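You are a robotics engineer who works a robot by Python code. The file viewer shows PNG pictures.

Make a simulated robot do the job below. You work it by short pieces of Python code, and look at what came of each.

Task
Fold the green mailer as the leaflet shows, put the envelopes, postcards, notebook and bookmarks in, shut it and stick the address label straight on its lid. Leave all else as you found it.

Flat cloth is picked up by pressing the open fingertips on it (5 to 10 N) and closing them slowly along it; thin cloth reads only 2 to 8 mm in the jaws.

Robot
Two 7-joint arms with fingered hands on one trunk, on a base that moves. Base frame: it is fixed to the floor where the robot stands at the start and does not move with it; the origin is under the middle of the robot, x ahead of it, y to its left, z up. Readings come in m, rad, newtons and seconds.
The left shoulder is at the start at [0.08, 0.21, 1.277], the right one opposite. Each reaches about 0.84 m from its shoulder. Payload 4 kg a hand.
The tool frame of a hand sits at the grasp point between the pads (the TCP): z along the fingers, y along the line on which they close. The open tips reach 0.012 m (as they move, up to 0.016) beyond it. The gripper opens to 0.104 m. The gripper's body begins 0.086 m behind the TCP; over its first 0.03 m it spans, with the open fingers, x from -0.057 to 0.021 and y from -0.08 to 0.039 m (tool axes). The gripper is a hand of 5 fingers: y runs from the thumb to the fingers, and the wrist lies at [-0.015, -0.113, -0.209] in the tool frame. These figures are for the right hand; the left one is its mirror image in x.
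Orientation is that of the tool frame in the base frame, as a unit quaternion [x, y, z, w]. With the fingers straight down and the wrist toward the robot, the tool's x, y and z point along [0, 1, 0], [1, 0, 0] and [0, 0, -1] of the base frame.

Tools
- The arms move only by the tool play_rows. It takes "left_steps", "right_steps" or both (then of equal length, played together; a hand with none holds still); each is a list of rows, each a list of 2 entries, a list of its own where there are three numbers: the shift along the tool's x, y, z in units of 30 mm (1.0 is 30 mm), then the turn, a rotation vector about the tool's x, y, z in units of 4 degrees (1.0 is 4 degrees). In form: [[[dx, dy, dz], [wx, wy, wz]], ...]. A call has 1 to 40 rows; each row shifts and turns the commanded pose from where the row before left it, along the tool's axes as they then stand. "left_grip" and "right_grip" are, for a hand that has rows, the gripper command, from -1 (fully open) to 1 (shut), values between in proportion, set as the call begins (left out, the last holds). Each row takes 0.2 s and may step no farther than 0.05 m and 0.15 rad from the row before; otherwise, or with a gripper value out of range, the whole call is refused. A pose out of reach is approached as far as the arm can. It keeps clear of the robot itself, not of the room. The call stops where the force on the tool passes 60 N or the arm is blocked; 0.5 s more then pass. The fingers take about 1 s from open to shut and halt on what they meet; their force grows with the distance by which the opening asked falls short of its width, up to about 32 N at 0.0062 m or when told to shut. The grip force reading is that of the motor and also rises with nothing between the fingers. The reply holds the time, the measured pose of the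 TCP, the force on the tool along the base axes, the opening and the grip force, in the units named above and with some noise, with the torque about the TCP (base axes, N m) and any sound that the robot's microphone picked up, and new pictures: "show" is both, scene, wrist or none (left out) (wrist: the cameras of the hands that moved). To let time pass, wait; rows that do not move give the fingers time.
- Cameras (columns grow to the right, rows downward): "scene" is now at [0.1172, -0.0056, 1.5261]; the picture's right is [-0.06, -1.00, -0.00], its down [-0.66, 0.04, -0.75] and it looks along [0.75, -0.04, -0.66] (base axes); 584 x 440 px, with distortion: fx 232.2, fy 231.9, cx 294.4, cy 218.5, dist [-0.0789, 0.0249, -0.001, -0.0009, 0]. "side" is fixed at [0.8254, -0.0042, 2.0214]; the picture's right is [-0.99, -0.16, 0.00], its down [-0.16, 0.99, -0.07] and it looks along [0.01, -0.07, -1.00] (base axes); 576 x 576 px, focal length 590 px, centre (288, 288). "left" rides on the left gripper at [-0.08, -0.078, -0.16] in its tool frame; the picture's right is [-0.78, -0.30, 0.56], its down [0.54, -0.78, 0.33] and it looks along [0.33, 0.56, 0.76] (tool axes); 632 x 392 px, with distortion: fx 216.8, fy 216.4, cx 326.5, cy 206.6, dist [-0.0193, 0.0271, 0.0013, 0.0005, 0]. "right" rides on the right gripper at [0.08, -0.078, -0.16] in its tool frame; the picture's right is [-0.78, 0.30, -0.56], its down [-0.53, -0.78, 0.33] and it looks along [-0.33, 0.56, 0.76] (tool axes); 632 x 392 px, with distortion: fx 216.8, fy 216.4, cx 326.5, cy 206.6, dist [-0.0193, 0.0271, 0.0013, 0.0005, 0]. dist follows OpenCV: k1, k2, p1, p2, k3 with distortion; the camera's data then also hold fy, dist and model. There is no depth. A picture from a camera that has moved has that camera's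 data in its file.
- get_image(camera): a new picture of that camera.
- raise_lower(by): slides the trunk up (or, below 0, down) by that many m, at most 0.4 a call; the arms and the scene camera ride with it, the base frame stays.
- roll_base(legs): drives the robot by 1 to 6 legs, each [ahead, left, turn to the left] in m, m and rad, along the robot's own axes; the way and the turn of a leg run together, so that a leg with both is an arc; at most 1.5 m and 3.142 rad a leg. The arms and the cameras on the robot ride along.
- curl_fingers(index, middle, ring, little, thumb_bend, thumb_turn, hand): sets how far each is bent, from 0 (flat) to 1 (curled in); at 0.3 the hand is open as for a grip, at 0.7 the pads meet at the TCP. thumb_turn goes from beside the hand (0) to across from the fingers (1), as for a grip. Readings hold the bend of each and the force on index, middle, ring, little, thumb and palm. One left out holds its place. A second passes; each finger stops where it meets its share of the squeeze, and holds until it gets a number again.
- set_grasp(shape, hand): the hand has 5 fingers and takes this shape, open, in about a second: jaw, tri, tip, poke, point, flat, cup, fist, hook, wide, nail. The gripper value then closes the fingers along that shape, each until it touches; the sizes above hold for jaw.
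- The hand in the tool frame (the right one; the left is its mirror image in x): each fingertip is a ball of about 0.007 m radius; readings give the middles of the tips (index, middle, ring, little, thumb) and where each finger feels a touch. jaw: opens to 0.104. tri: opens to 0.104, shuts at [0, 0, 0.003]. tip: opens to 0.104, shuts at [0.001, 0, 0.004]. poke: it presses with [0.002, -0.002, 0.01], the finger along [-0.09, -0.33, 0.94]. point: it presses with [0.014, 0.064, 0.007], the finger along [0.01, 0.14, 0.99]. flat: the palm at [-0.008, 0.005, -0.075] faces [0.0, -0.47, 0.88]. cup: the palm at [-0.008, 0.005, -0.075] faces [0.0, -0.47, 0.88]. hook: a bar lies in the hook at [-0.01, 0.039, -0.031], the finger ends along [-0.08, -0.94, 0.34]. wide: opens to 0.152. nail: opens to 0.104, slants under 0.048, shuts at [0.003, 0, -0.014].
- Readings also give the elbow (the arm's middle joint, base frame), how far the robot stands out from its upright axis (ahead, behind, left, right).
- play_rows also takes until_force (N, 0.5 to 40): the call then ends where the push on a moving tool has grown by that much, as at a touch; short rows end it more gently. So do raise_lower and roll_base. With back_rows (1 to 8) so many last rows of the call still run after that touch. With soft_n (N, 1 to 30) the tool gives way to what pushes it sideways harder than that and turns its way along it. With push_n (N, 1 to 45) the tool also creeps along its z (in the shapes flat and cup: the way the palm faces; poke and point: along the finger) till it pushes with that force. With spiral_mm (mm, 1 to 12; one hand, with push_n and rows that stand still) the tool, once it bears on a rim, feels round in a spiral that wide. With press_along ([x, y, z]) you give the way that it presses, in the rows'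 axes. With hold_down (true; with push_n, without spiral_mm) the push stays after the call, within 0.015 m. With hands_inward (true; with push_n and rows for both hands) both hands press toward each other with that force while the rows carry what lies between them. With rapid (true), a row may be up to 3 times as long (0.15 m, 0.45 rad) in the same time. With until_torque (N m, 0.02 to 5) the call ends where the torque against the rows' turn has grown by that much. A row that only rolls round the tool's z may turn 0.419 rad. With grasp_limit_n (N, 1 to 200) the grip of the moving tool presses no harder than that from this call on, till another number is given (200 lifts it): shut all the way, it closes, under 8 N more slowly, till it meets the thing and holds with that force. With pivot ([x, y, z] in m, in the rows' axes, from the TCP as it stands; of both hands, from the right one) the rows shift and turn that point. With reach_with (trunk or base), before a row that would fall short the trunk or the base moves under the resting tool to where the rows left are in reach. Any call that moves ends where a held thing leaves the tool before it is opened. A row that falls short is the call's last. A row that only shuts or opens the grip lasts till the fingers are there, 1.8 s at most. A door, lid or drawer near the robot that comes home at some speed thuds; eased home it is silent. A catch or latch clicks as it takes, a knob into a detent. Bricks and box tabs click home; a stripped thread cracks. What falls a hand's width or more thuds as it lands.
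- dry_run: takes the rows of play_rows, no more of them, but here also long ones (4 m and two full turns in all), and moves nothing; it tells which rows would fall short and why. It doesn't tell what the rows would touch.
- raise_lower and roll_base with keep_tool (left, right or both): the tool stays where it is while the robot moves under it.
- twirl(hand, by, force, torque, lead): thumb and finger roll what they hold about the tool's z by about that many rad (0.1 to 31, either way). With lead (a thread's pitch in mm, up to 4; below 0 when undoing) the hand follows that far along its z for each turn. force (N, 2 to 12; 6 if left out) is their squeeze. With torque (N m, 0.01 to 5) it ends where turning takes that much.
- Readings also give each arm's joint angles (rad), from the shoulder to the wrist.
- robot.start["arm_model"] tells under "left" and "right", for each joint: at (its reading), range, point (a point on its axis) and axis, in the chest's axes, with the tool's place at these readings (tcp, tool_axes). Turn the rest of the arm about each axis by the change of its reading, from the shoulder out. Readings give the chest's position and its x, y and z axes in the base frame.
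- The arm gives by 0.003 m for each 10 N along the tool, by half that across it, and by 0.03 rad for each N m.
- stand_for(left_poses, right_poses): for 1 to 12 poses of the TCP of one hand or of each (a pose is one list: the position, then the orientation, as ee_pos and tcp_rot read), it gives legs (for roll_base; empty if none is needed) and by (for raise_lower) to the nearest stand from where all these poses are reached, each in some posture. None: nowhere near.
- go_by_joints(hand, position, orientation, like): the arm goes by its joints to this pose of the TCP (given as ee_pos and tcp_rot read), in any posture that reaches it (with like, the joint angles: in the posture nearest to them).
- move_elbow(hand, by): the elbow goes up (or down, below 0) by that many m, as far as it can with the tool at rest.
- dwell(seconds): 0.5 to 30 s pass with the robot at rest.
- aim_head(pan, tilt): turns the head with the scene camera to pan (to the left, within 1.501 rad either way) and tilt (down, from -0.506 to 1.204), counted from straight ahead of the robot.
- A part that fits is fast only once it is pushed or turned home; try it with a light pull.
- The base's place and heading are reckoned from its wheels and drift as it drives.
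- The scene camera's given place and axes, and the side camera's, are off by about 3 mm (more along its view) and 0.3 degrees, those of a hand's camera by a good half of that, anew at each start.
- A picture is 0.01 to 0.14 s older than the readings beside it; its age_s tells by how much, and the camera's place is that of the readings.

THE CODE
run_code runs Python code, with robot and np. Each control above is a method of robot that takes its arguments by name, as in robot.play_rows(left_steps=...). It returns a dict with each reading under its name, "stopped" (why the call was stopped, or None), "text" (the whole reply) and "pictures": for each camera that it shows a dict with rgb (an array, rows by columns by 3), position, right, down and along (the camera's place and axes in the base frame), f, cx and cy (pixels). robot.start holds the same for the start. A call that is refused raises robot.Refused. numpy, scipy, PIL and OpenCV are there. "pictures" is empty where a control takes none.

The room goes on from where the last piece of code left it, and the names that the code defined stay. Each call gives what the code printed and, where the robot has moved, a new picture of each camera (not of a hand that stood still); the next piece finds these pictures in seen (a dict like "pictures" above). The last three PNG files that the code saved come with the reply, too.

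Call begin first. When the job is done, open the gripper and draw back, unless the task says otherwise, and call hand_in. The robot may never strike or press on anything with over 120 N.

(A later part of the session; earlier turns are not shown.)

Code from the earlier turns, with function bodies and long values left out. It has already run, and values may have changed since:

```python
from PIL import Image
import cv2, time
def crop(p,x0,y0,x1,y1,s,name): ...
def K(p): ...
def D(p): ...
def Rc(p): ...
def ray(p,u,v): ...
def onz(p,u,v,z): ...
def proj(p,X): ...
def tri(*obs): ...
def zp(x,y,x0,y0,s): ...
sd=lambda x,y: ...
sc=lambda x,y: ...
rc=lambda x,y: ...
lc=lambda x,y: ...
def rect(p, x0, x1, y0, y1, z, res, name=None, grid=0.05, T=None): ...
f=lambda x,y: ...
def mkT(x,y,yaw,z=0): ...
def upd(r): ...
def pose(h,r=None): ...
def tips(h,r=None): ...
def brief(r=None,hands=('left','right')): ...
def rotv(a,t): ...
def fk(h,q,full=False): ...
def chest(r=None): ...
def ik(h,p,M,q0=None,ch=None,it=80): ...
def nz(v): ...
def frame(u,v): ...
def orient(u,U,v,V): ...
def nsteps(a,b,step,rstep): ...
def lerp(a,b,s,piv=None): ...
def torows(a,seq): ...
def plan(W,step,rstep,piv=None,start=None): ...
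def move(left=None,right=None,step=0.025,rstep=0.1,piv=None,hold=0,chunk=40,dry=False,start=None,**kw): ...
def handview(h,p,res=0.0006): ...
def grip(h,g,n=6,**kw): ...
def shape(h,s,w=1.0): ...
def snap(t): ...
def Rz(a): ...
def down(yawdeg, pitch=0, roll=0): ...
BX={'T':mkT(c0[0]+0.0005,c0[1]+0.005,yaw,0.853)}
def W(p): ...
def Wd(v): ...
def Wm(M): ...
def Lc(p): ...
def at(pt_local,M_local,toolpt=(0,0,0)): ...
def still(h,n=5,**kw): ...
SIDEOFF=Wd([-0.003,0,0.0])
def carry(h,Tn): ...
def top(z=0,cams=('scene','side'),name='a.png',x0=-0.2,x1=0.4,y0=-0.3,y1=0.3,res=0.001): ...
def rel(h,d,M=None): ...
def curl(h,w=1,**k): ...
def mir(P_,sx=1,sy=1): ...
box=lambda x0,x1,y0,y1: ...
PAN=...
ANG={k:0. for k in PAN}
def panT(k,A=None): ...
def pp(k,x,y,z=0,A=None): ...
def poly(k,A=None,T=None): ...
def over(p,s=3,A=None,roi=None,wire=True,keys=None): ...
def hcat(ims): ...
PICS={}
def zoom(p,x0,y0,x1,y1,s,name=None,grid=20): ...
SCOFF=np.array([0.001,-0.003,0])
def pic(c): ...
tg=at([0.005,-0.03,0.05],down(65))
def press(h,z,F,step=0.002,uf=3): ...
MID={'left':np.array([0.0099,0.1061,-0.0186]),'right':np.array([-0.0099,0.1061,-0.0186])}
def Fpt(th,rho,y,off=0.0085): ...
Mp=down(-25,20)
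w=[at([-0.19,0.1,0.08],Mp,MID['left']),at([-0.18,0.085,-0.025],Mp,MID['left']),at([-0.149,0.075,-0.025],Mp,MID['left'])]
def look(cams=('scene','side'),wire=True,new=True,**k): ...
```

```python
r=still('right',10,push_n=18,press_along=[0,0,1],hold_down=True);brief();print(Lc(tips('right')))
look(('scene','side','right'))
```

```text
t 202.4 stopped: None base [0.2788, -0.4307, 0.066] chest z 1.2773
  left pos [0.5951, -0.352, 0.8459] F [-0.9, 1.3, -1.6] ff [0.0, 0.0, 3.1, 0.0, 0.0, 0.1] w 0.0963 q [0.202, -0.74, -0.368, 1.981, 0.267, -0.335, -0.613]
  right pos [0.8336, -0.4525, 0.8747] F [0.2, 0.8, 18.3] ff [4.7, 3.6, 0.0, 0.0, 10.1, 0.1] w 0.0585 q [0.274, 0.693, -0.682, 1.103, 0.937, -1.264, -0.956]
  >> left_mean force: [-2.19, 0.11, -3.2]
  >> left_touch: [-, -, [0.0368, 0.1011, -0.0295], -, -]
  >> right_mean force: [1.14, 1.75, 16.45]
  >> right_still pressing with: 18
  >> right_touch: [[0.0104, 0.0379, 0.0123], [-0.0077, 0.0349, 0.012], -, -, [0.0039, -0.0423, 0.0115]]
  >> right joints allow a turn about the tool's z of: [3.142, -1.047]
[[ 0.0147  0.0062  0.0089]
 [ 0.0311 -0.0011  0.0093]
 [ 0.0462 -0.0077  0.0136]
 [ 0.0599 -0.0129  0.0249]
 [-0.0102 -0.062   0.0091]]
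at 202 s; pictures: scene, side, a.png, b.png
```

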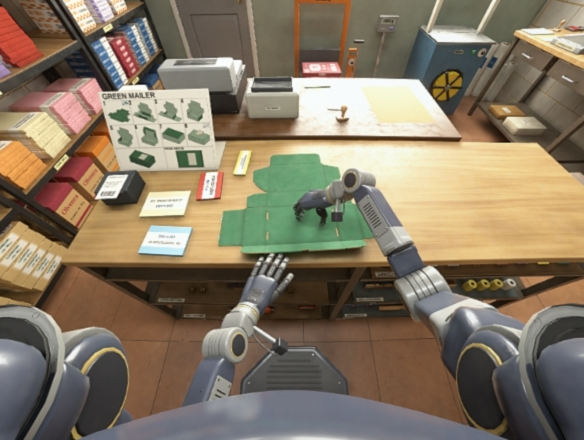

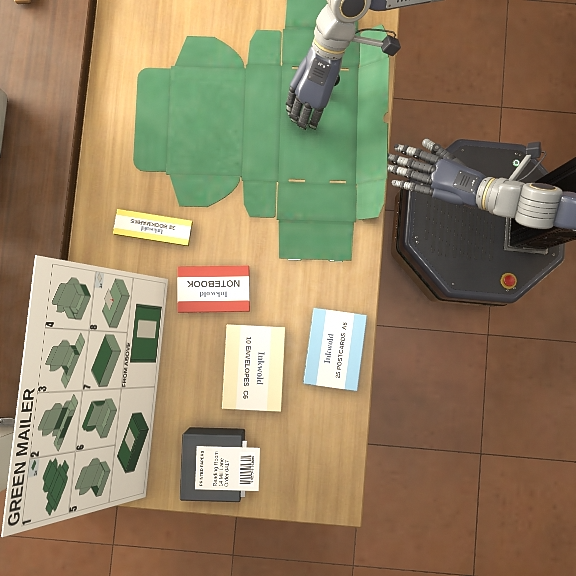

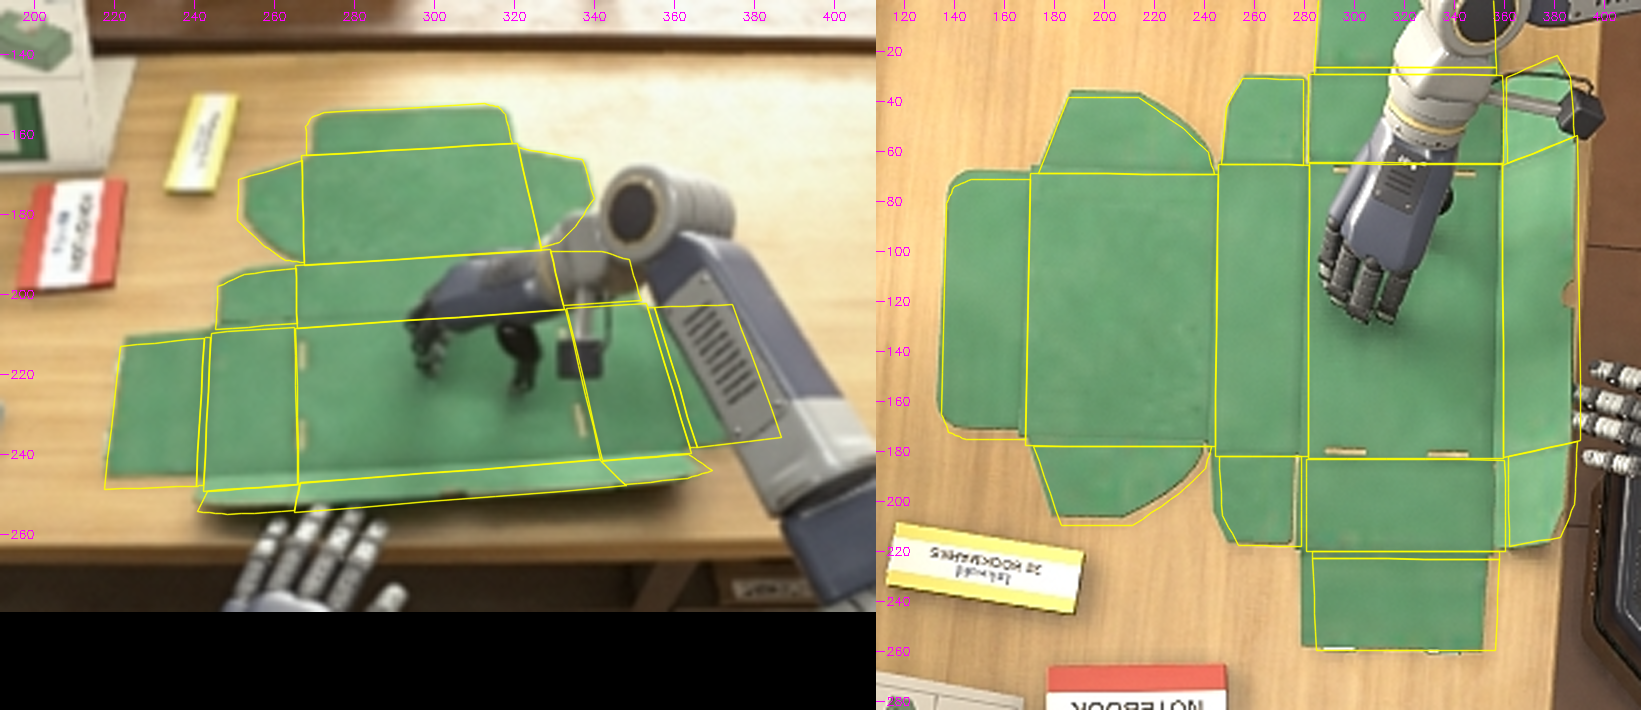

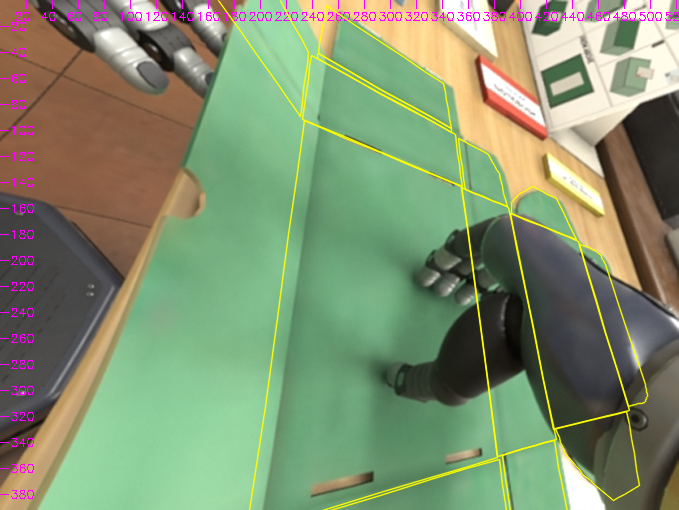

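```python
def classes(p,s):
    im=cv2.resize(p['rgb'],None,fx=s,fy=s,interpolation=cv2.INTER_LINEAR).astype(np.float32)
    Rr,G,B=im[...,0],im[...,1],im[...,2];t=Rr+G+B+20
    g=((G-Rr)/t>0.035)&((G-B)/t>0.02)
    bg=((Rr-B)/t>0.05)&((G-Rr)/t<=0.035)
    return g,bg
def render(p,A,T,s,shp,off):
    m=np.zeros(shp,np.uint8)
    for k in PAN:
        Q=poly(k,A,T)
        if 'dist' in p: Q=np.vstack([np.linspace(Q[i],Q[(i+1)%len(Q)],3,endpoint=False) for i in range(len(Q))])
        cc=(Q-p['position'])@Rc(p)
        if (cc[:,2]<0.02).any(): continue
        u=(proj(p,Q)+.5)*s-.5-off
        cv2.fillPoly(m,[np.round(np.clip(u,-5000,5000)*16).astype(np.int32)],1,shift=4)
    return m>0
def fit(keys=(),cams=('scene','side'),posefit=True,new=True,apply=True,astep=8,pstep=0.004):
    if new:
        for c in cams: PICS[c]=pic(c)
    dat=[]
    for c in cams:
        p=PICS[c];s={'scene':4,'side':3}.get(c,1);g,bg=classes(p,s)
        pts=np.vstack([proj(p,poly(k)) for k in PAN]);H,Wi=p['rgb'].shape[:2]
        x0,y0=(np.maximum(pts.min(0)-20,0)*s).astype(int);x1,y1=(np.minimum(pts.max(0)+20,[Wi,H])*s).astype(int)
        dat.append((p,s,g[y0:y1,x0:x1],bg[y0:y1,x0:x1],np.array([x0,y0]),{'scene':0.6,'side':1}.get(c,1)))
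    T_=BX['T'];x=np.r_[T_[0,3],T_[1,3],np.arctan2(T_[1,0],T_[0,0]),[ANG[k] for k in keys]]
    def cost(x):
        T=mkT(x[0],x[1],x[2],T_[2,3]);A=dict(zip(keys,x[3:]));e=0
        for p,s,g,bg,off,wt in dat:
            m=render(p,A,T,s,g.shape,off);e+=wt*(np.count_nonzero(g&~m)+np.count_nonzero(bg&m))
        return e
    st=np.r_[pstep,pstep,pstep*5,[astep]*len(keys)];best=cost(x)
    for lvl in range(4):
        for rep in range(6):
            imp=False
            for i in range(0 if posefit else 3,len(x)):
                for sg in (1,-1):
                    n=0
                    while n<8:
                        y=x.copy();y[i]+=sg*st[i];c_=cost(y)
                        if c_<best: x,best,imp=y,c_,True;n+=1
                        else: break
                    if n: break
            if not imp:break
        st/=2
    print('fit d',Lc([x[0],x[1],T_[2,3]])[:2],'yaw',round(np.degrees(x[2]),2),dict(zip(keys,map(float,np.round(x[3:],1)))),'cost',int(best))
    if apply: BX['T']=mkT(x[0],x[1],x[2],T_[2,3]);ANG.update(zip(keys,map(float,x[3:])))
t=time.time();fit(['F']);print(time.time()-t)
look(('scene','side','right'))
print(Lc(tips('left')))
```

```text
fit d [0.0021 0.0007] yaw 7.37 {'F': 47.0} cost 18482
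4.389209747314453
[[-0.1494  0.0587  0.0409]
 [-0.1321  0.0733  0.0334]
 [-0.1296  0.098   0.0407]
 [-0.144   0.1276  0.0448]
 [-0.203   0.0491  0.0478]]
at 202 s; pictures: a.png, b.png
```

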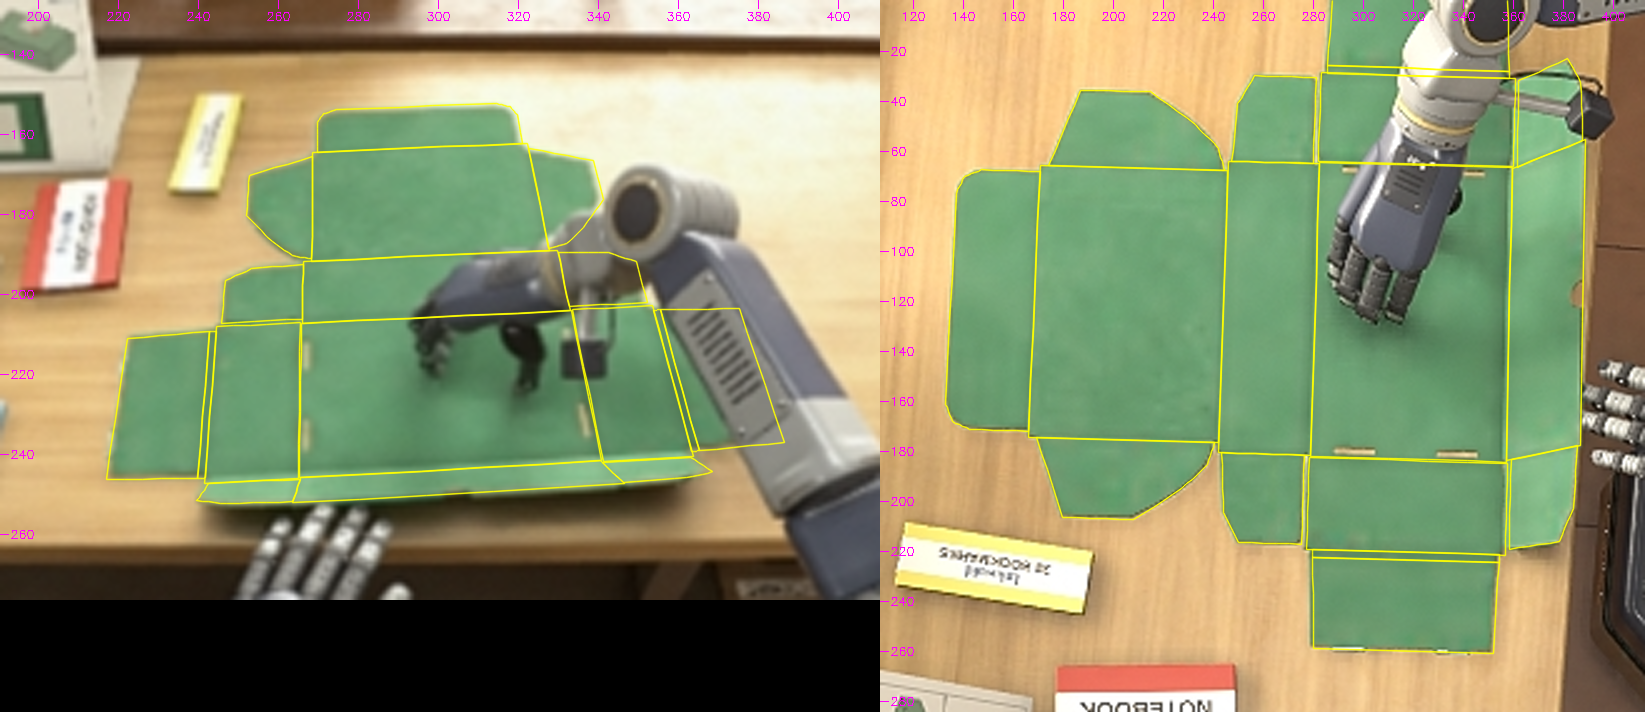

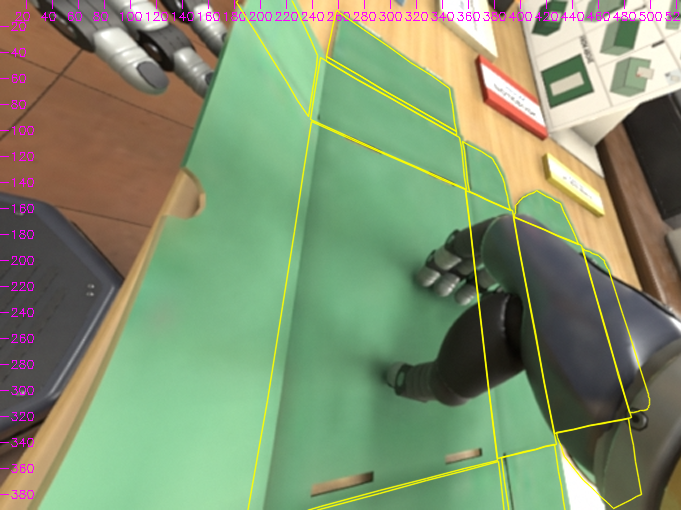

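```python
def rep(r,h,tag=''):
    o='right' if h=='left' else 'left'
    print(tag,'ff',r[h+'_finger forces'],'F',r.get(h+'_mean force'),'other',r.get(o+'_mean force'),[l for l in r['text'].split('\n') if 'sound' in l or 'heard' in l or 'click' in l])
for th,rho in ((60,0.056),(75,0.055),(90,0.055),(100,0.055)):
    r=move(left=at(Fpt(th,rho,0.07),Mp,MID['left']),step=0.004,until_force=8,hold=3);rep(r,'left',th)
print(Lc(tips('left')))
ANG['F']=100;fit(['F'])
for th in (90,80,70,55):
    r=move(left=at(Fpt(th,0.055,0.07),Mp,MID['left']),step=0.005,hold=3);rep(r,'left',th)
ANG['F']=80;fit(['F']);look(('scene','side','right'))
```

```text
60 ff [0.1, 0.0, 4.5, 0.1, 0.0, 0.1] F [-4.35, 0.74, -2.26] other [2.04, 0.61, 17.26] []
75 ff [0.0, 0.1, 4.5, 0.1, 0.0, 0.1] F [-3.51, 0.09, -3.55] other [3.03, 0.88, 17.11] []
90 ff [0.0, 0.0, 4.7, 0.0, 0.0, 0.0] F [-3.09, -1.07, -2.47] other [2.11, 1.64, 17.57] []
  err left [0.0031 0.0006 0.0019] 0.019
100 ff [0.0, 0.1, 2.6, 0.0, 0.0, 0.0] F [-2.99, -0.76, 0.99] other [1.94, 1.27, 17.31] []
[[-0.0942  0.0567  0.0614]
 [-0.0763  0.0705  0.0538]
 [-0.0749  0.0956  0.061 ]
 [-0.0873  0.1254  0.0655]
 [-0.148   0.0482  0.0678]]
fit d [ 0.003  -0.0004] yaw 6.22 {'F': 124.0} cost 19144
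  err left [-0.0019 -0.0004 -0.0024] 0.009
90 ff [0.0, 0.0, 2.0, 0.0, 0.0, 0.1] F [-2.2, -0.11, 1.85] other [1.68, 1.37, 17.37] []
80 ff [0.0, 0.1, 2.0, 0.0, 0.0, 0.0] F [-1.73, 0.0, -1.15] other [2.15, 0.6, 18.05] []
70 ff [0.1, 0.0, 0.8, 0.0, 0.0, 0.0] F [-0.92, -0.19, -0.11] other [1.62, 0.57, 17.6] []
55 ff [0.1, 0.0, 0.1, 0.0, 0.1, 0.0] F [0.11, 0.15, 0.14] other [1.31, 0.78, 18.17] []
fit d [0. 0.] yaw 6.22 {'F': 66.0} cost 18612
at 216 s; pictures: scene, left, side, a.png, b.png
```

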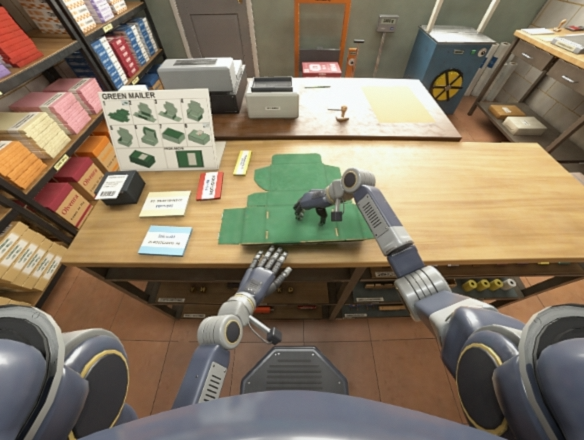

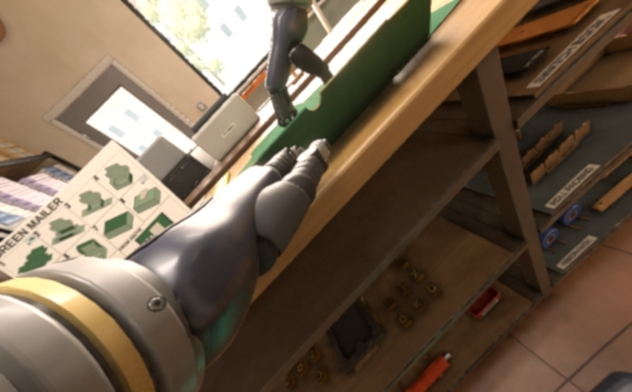

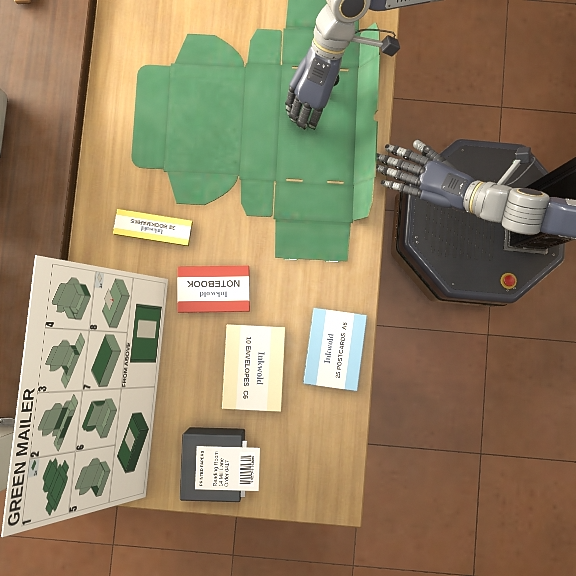

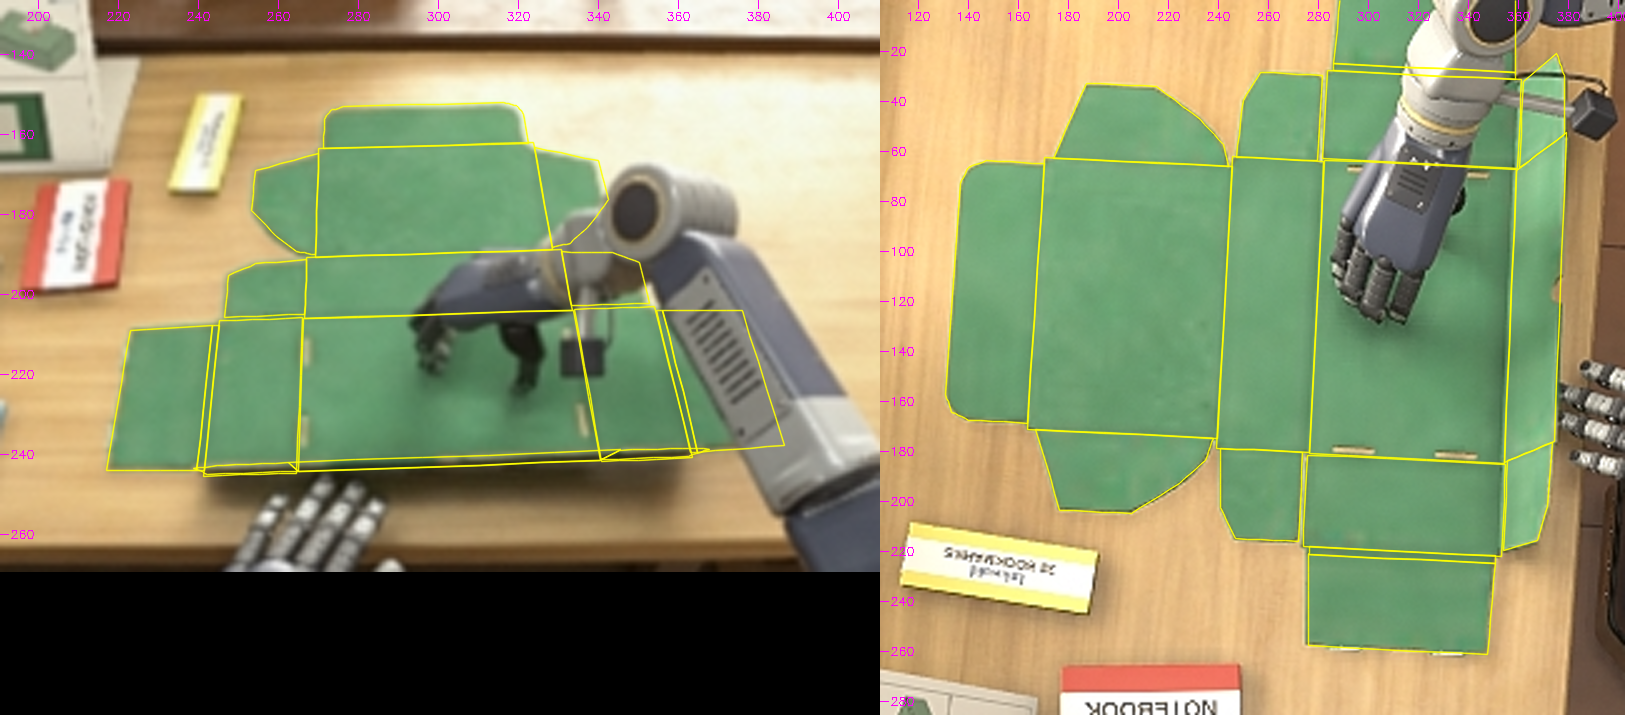

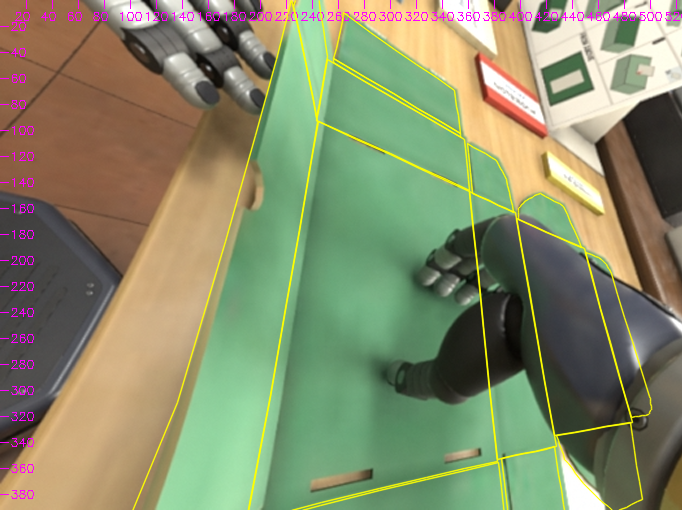

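```python
Mp2=down(-20,5)
move(left=[at(Fpt(55,0.06,0.07,0.015),Mp,MID['left']),at(Fpt(58,0.058,-0.02,0.015),Mp2,MID['left'])])
for th in (75,90,105,115,123):
    r=move(left=at(Fpt(th,0.054,-0.02),Mp2,MID['left']),step=0.004,until_force=8,hold=3);rep(r,'left',th)
print(Lc(tips('left')),r.get('left_touch'),r['right_finger forces'])
ANG['F']=120;fit([]);look(('scene','side','right'))
```

```text
err left [-0.0024  0.0014 -0.0026] 0.006
75 ff [0.0, 0.0, 1.6, 0.0, 0.1, 0.0] F [-0.92, 0.14, -1.08] other [0.57, 0.2, 18.64] []
90 ff [0.1, 1.0, 1.9, 0.0, 0.1, 0.0] F [-3.18, 0.48, -0.88] other [1.26, 1.69, 17.82] []
105 ff [0.0, 3.1, 0.0, 0.0, 0.0, 0.0] F [-3.48, -0.62, 0.03] other [1.49, 1.31, 17.49] []
115 ff [0.1, 3.4, 0.0, 0.0, 0.0, 0.1] F [-3.11, -0.72, 0.91] other [1.74, 1.31, 17.45] []
123 ff [0.0, 3.4, 0.0, 0.1, 0.1, 0.0] F [-2.68, -1.81, 1.76] other [1.64, 1.31, 17.21] []
[[-0.0753 -0.0354  0.0562]
 [-0.0584 -0.0197  0.0517]
 [-0.0578  0.0052  0.0551]
 [-0.0725  0.0331  0.0654]
 [-0.1249 -0.0494  0.0751]] [None, [0.0151, 0.1136, -0.0195], None, None, None] [2.0, 5.1, 0.0, 0.0, 10.3, 0.1]
fit d [ 0.0005 -0.0001] yaw 6.22 {} cost 20692
at 227 s; pictures: scene, left, side, a.png, b.png
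```

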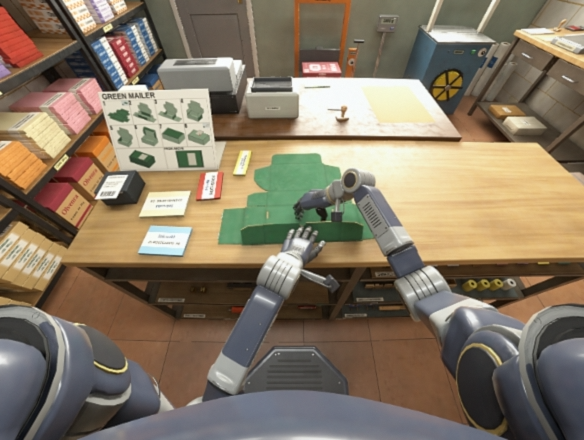

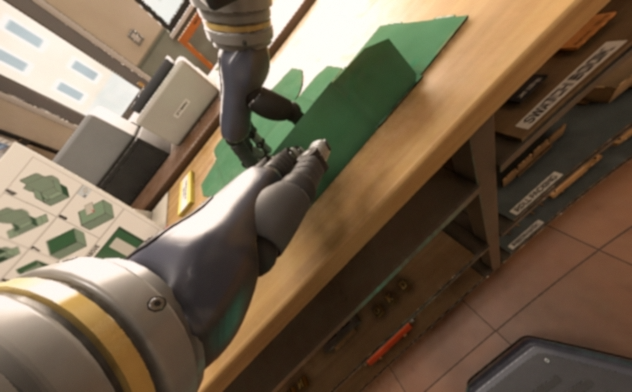

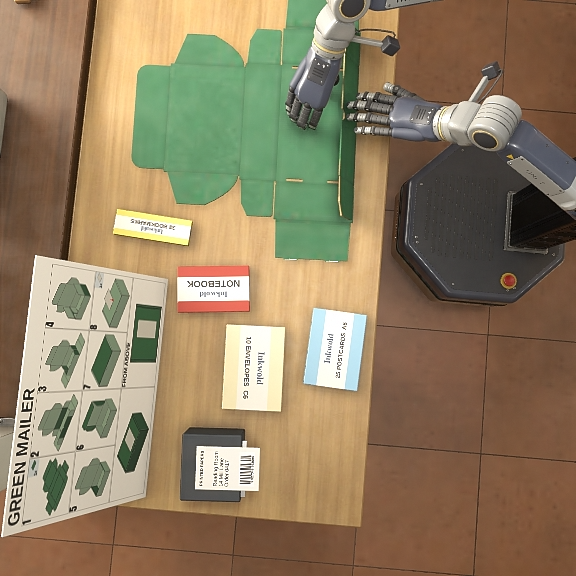

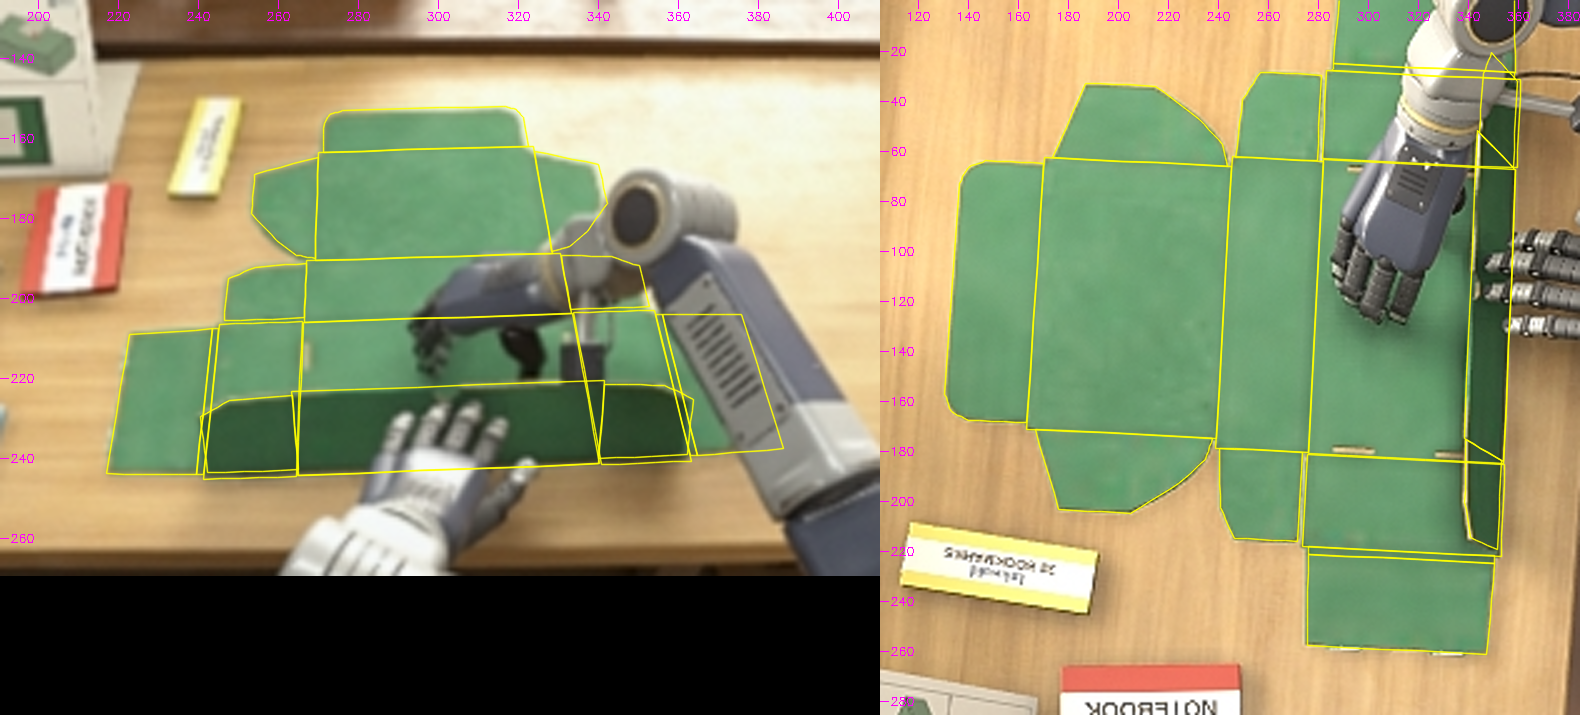

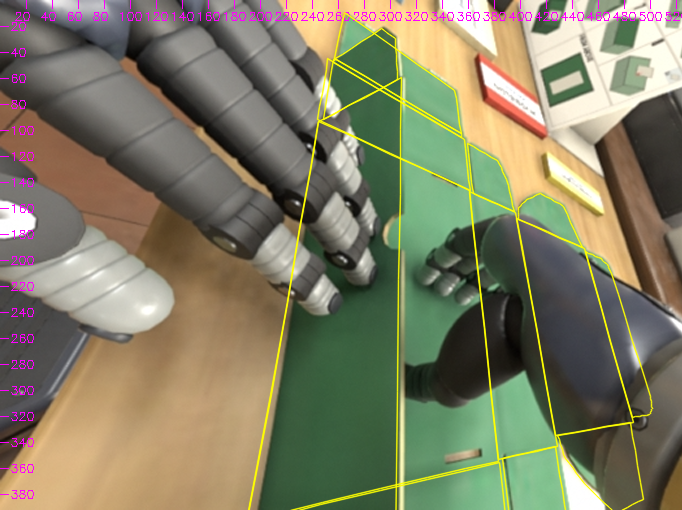

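```python
move(left=[at(Fpt(th,0.056,-0.02),Mp2,MID['left']) for th in (105,90,70)]+[at([-0.17,0.1,0.12],Mp2,MID['left'])],step=0.01)
ANG['F']=90;fit([]);look(('scene','side','right'))
robot.dwell(seconds=10);p=pic('right');Image.fromarray(over(p,1.3)).save('c.png')
```

```text
fit d [-0.001   0.0001] yaw 6.22 {} cost 22162
at 242 s; pictures: scene, left, side, a.png, b.png, c.png
```

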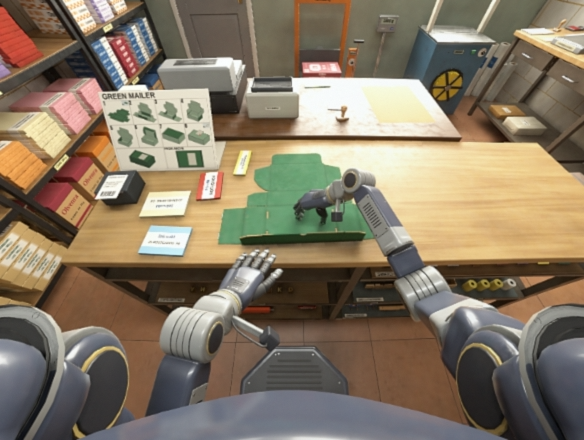

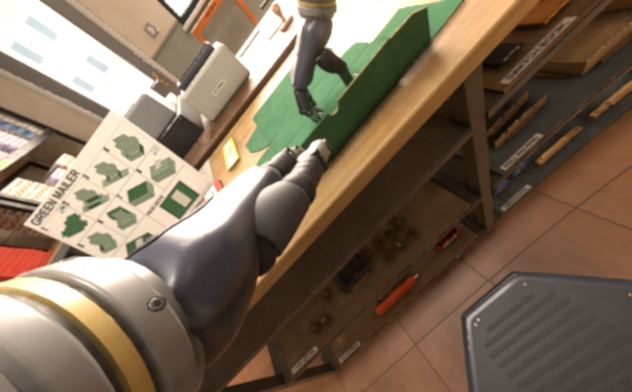

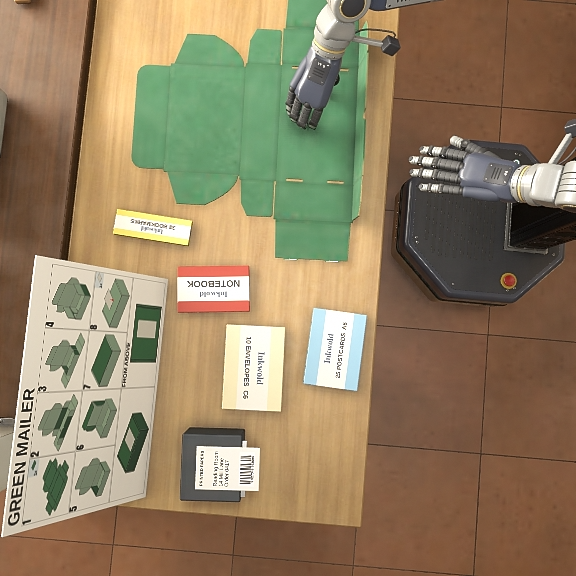

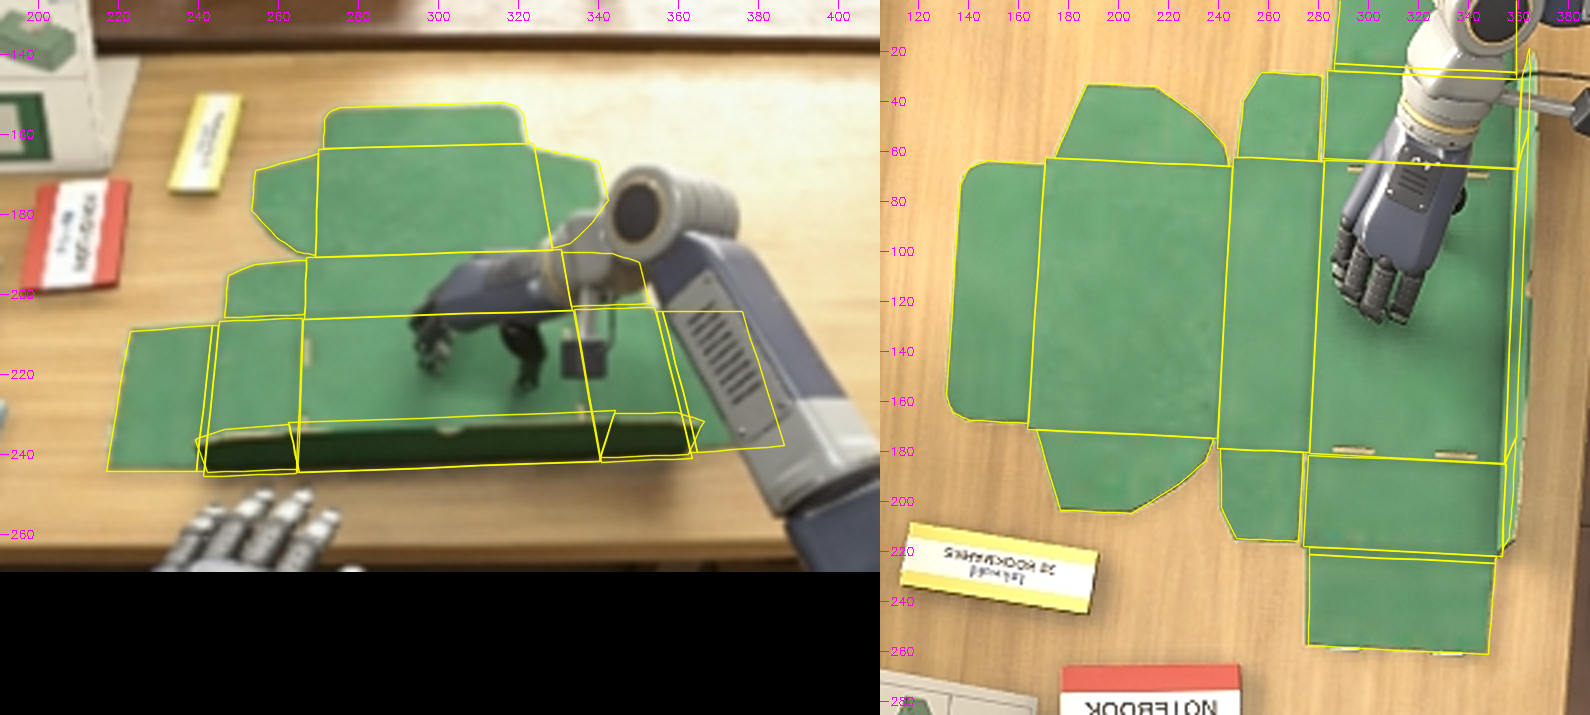

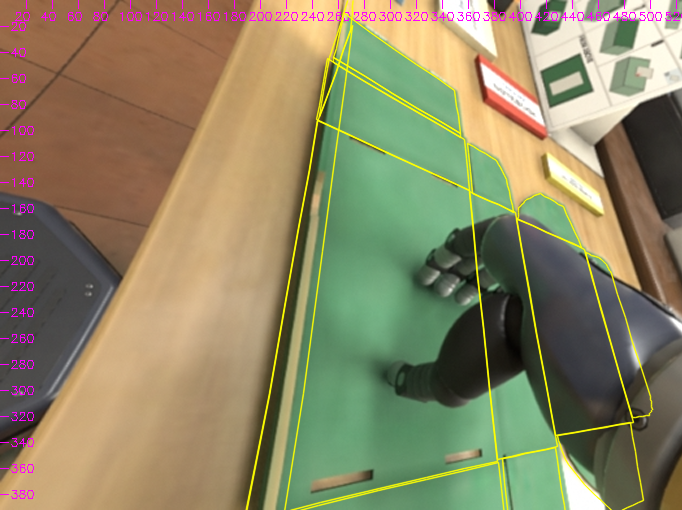

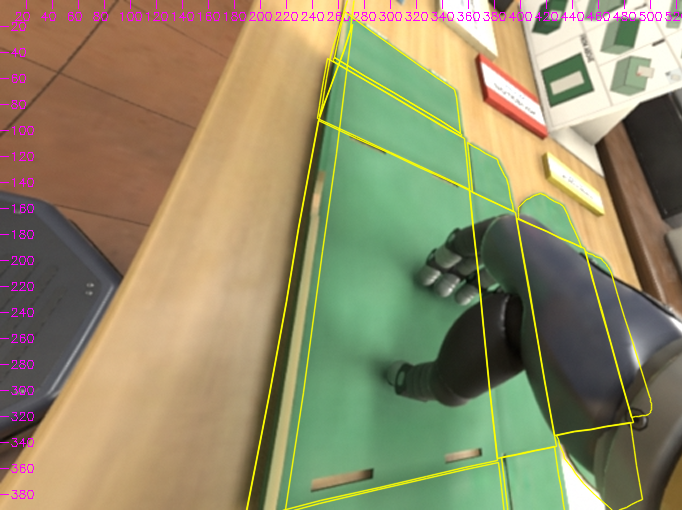

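```python
move(left=[at(Fpt(70,0.058,-0.02,0.015),Mp2,MID['left'])])
for th in (110,128.5):
    r=move(left=[at(Fpt(t,0.054,-0.02),Mp2,MID['left']) for t in (th-18,th-9,th)],step=0.004,until_force=8,hold=3);rep(r,'left',th)
move(left=[at(Fpt(th,0.056,-0.02),Mp2,MID['left']) for th in (105,90,70)]+[at([-0.15,0.1,0.14],Mp2,MID['left'])],step=0.01)
ANG['F']=88;look(('right',));import shutil;Image.open('b.png').save('c.png')
move(right=rel('right',[0,0,0.13]))
shape('left','jaw');grip('left',0.2,4)
fit([]);look(('scene','side'))
```

```text
110 ff [0.0, 2.3, 0.0, 0.0, 0.1, 0.1] F [-2.03, 0.2, -0.27] other [1.02, 0.96, 17.54] []
128.5 ff [0.0, 4.2, 0.0, 0.0, 0.1, 0.1] F [-3.43, -1.03, 0.54] other [0.88, 1.47, 17.78] []
  err right [-0.0006 -0.0011 -0.0101] 0.012
fit d [ 0.001  -0.0001] yaw 6.22 {} cost 22004
at 262 s; pictures: scene, right, left, side, b.png, c.png, a.png
```

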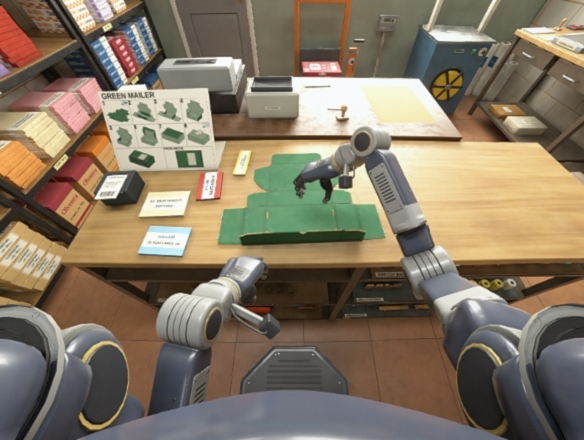

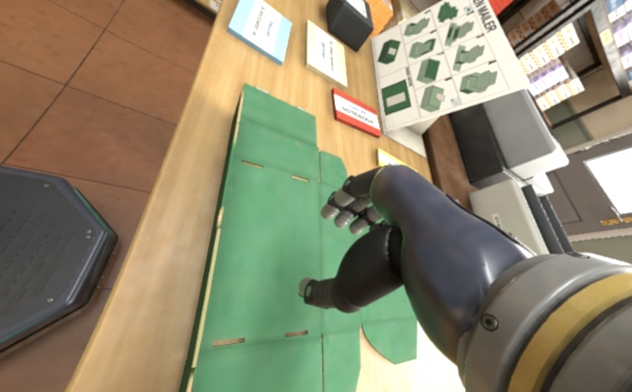

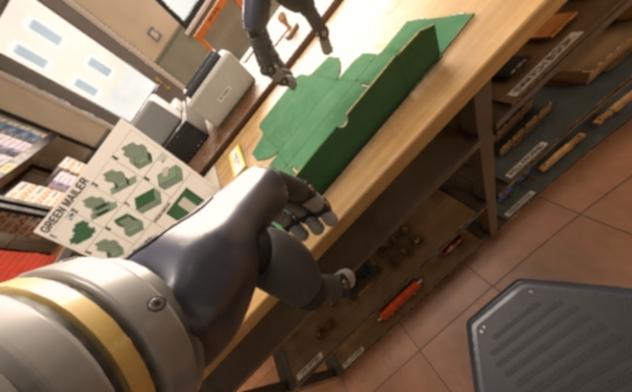

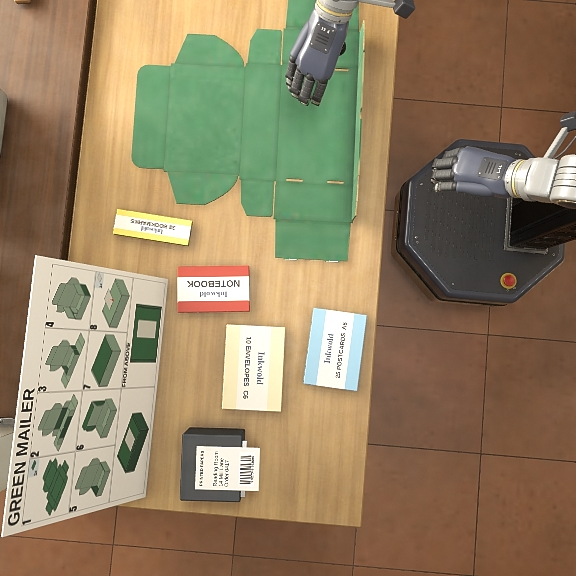

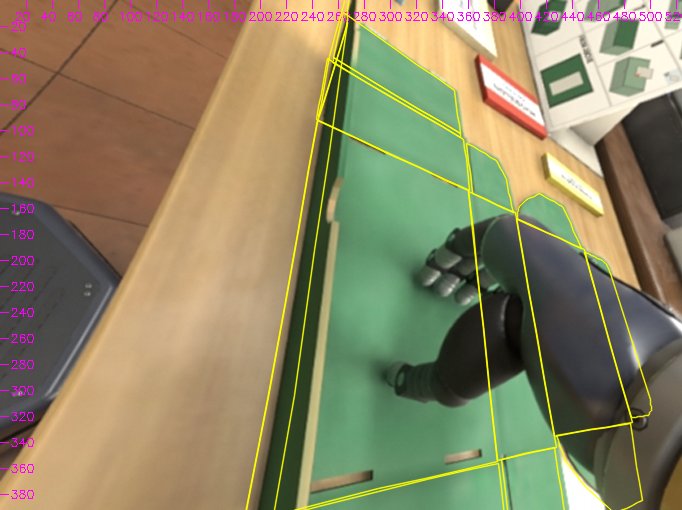

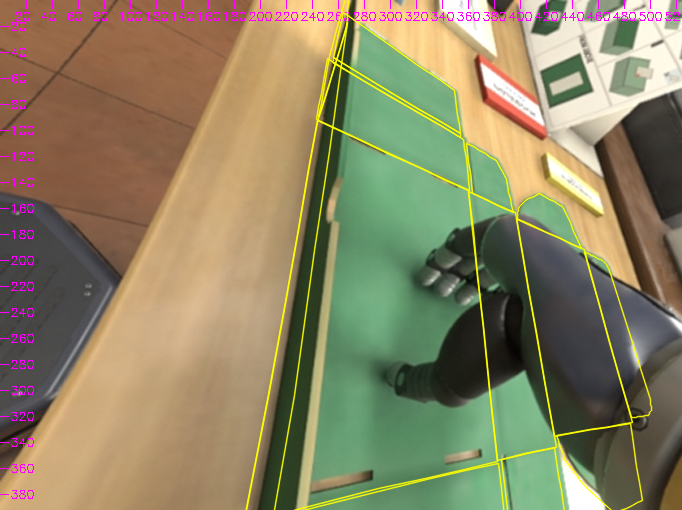

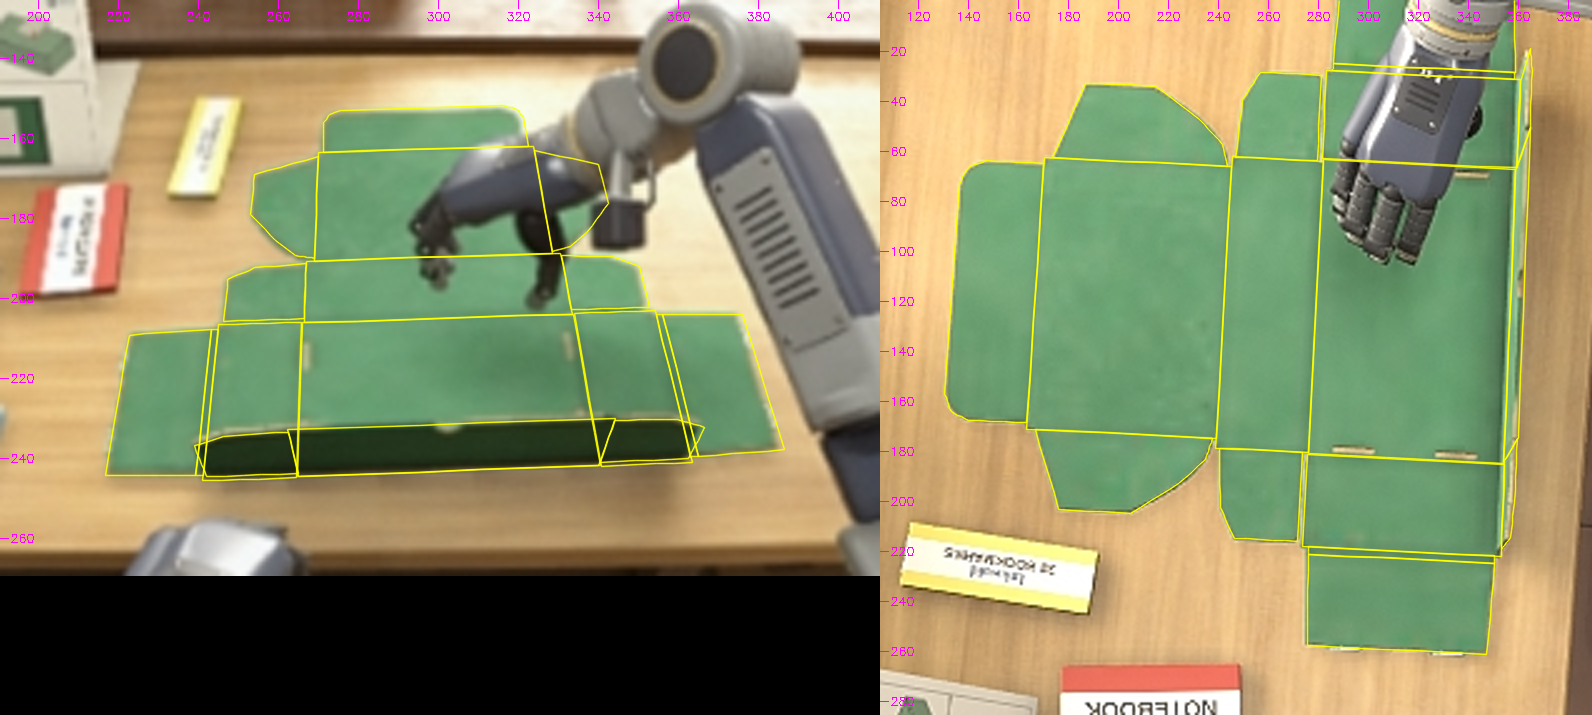

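```python
ANG['F']=90
TT=mkT(0.682,-0.43,np.radians(4.06),0.860)
def TW(p): return TT[:3,:3]@np.array(p,float)+TT[:3,3]
def TL(p): return (np.array(p,float)-TT[:3,3])@TT[:3,:3]
print(TL(BX['T'][:3,3]))
move(right=(TW([0.05,-0.3,0.2]),down(20)))
move(left=[at([-0.08,0.035,0.13],down(0)),at([-0.079,0.035,0.04],down(0))])
print(Lc(tips('left')))
r=grip('left',1,8,grasp_limit_n=20);brief(hands=['left']);print(Lc(tips('left')))
look(('scene','side','left'))
```

```text
[ 0.1471 -0.0046  0.002 ]
  err left [-0.0002  0.0021 -0.0032] 0.006
[[-0.0513  0.031   0.0328]
 [-0.0514  0.0481  0.0335]
 [-0.0498  0.063   0.0368]
 [-0.0493  0.0791  0.0483]
 [-0.1081  0.0368  0.0343]]
t 271.8 stopped: None base [0.2788, -0.4307, 0.066] chest z 1.2768
  left pos [0.7465, -0.3958, 0.8989] F [-0.6, 0.1, -0.8] ff [12.4, 2.4, 2.8, 0.3, 17.8, 0.1] w 0.0 q [0.185, 0.445, -1.047, 1.667, -0.126, -1.496, 0.92]
  >> left_mean force: [0.03, -0.05, 0.05]
  >> left_touch: [[-0.0022, 0.0005, 0.0055], [0.0106, -0.0008, 0.0026], [0.0279, -0.0018, 0.001], [0.0446, -0.0039, -0.0124], [0.0006, -0.0043, 0.0018]]
  >> right_mean force: [0.08, 0.02, 0.03]
  >> left joints allow a turn about the tool's z of: [3.84, -1.047]
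[[-0.0759  0.0341  0.033 ]
 [-0.0751  0.0485  0.0334]
 [-0.0762  0.0656  0.037 ]
 [-0.0782  0.0809  0.0501]
 [-0.0876  0.037   0.0334]]
at 272 s; pictures: scene, right, left, side, a.png, b.png
```

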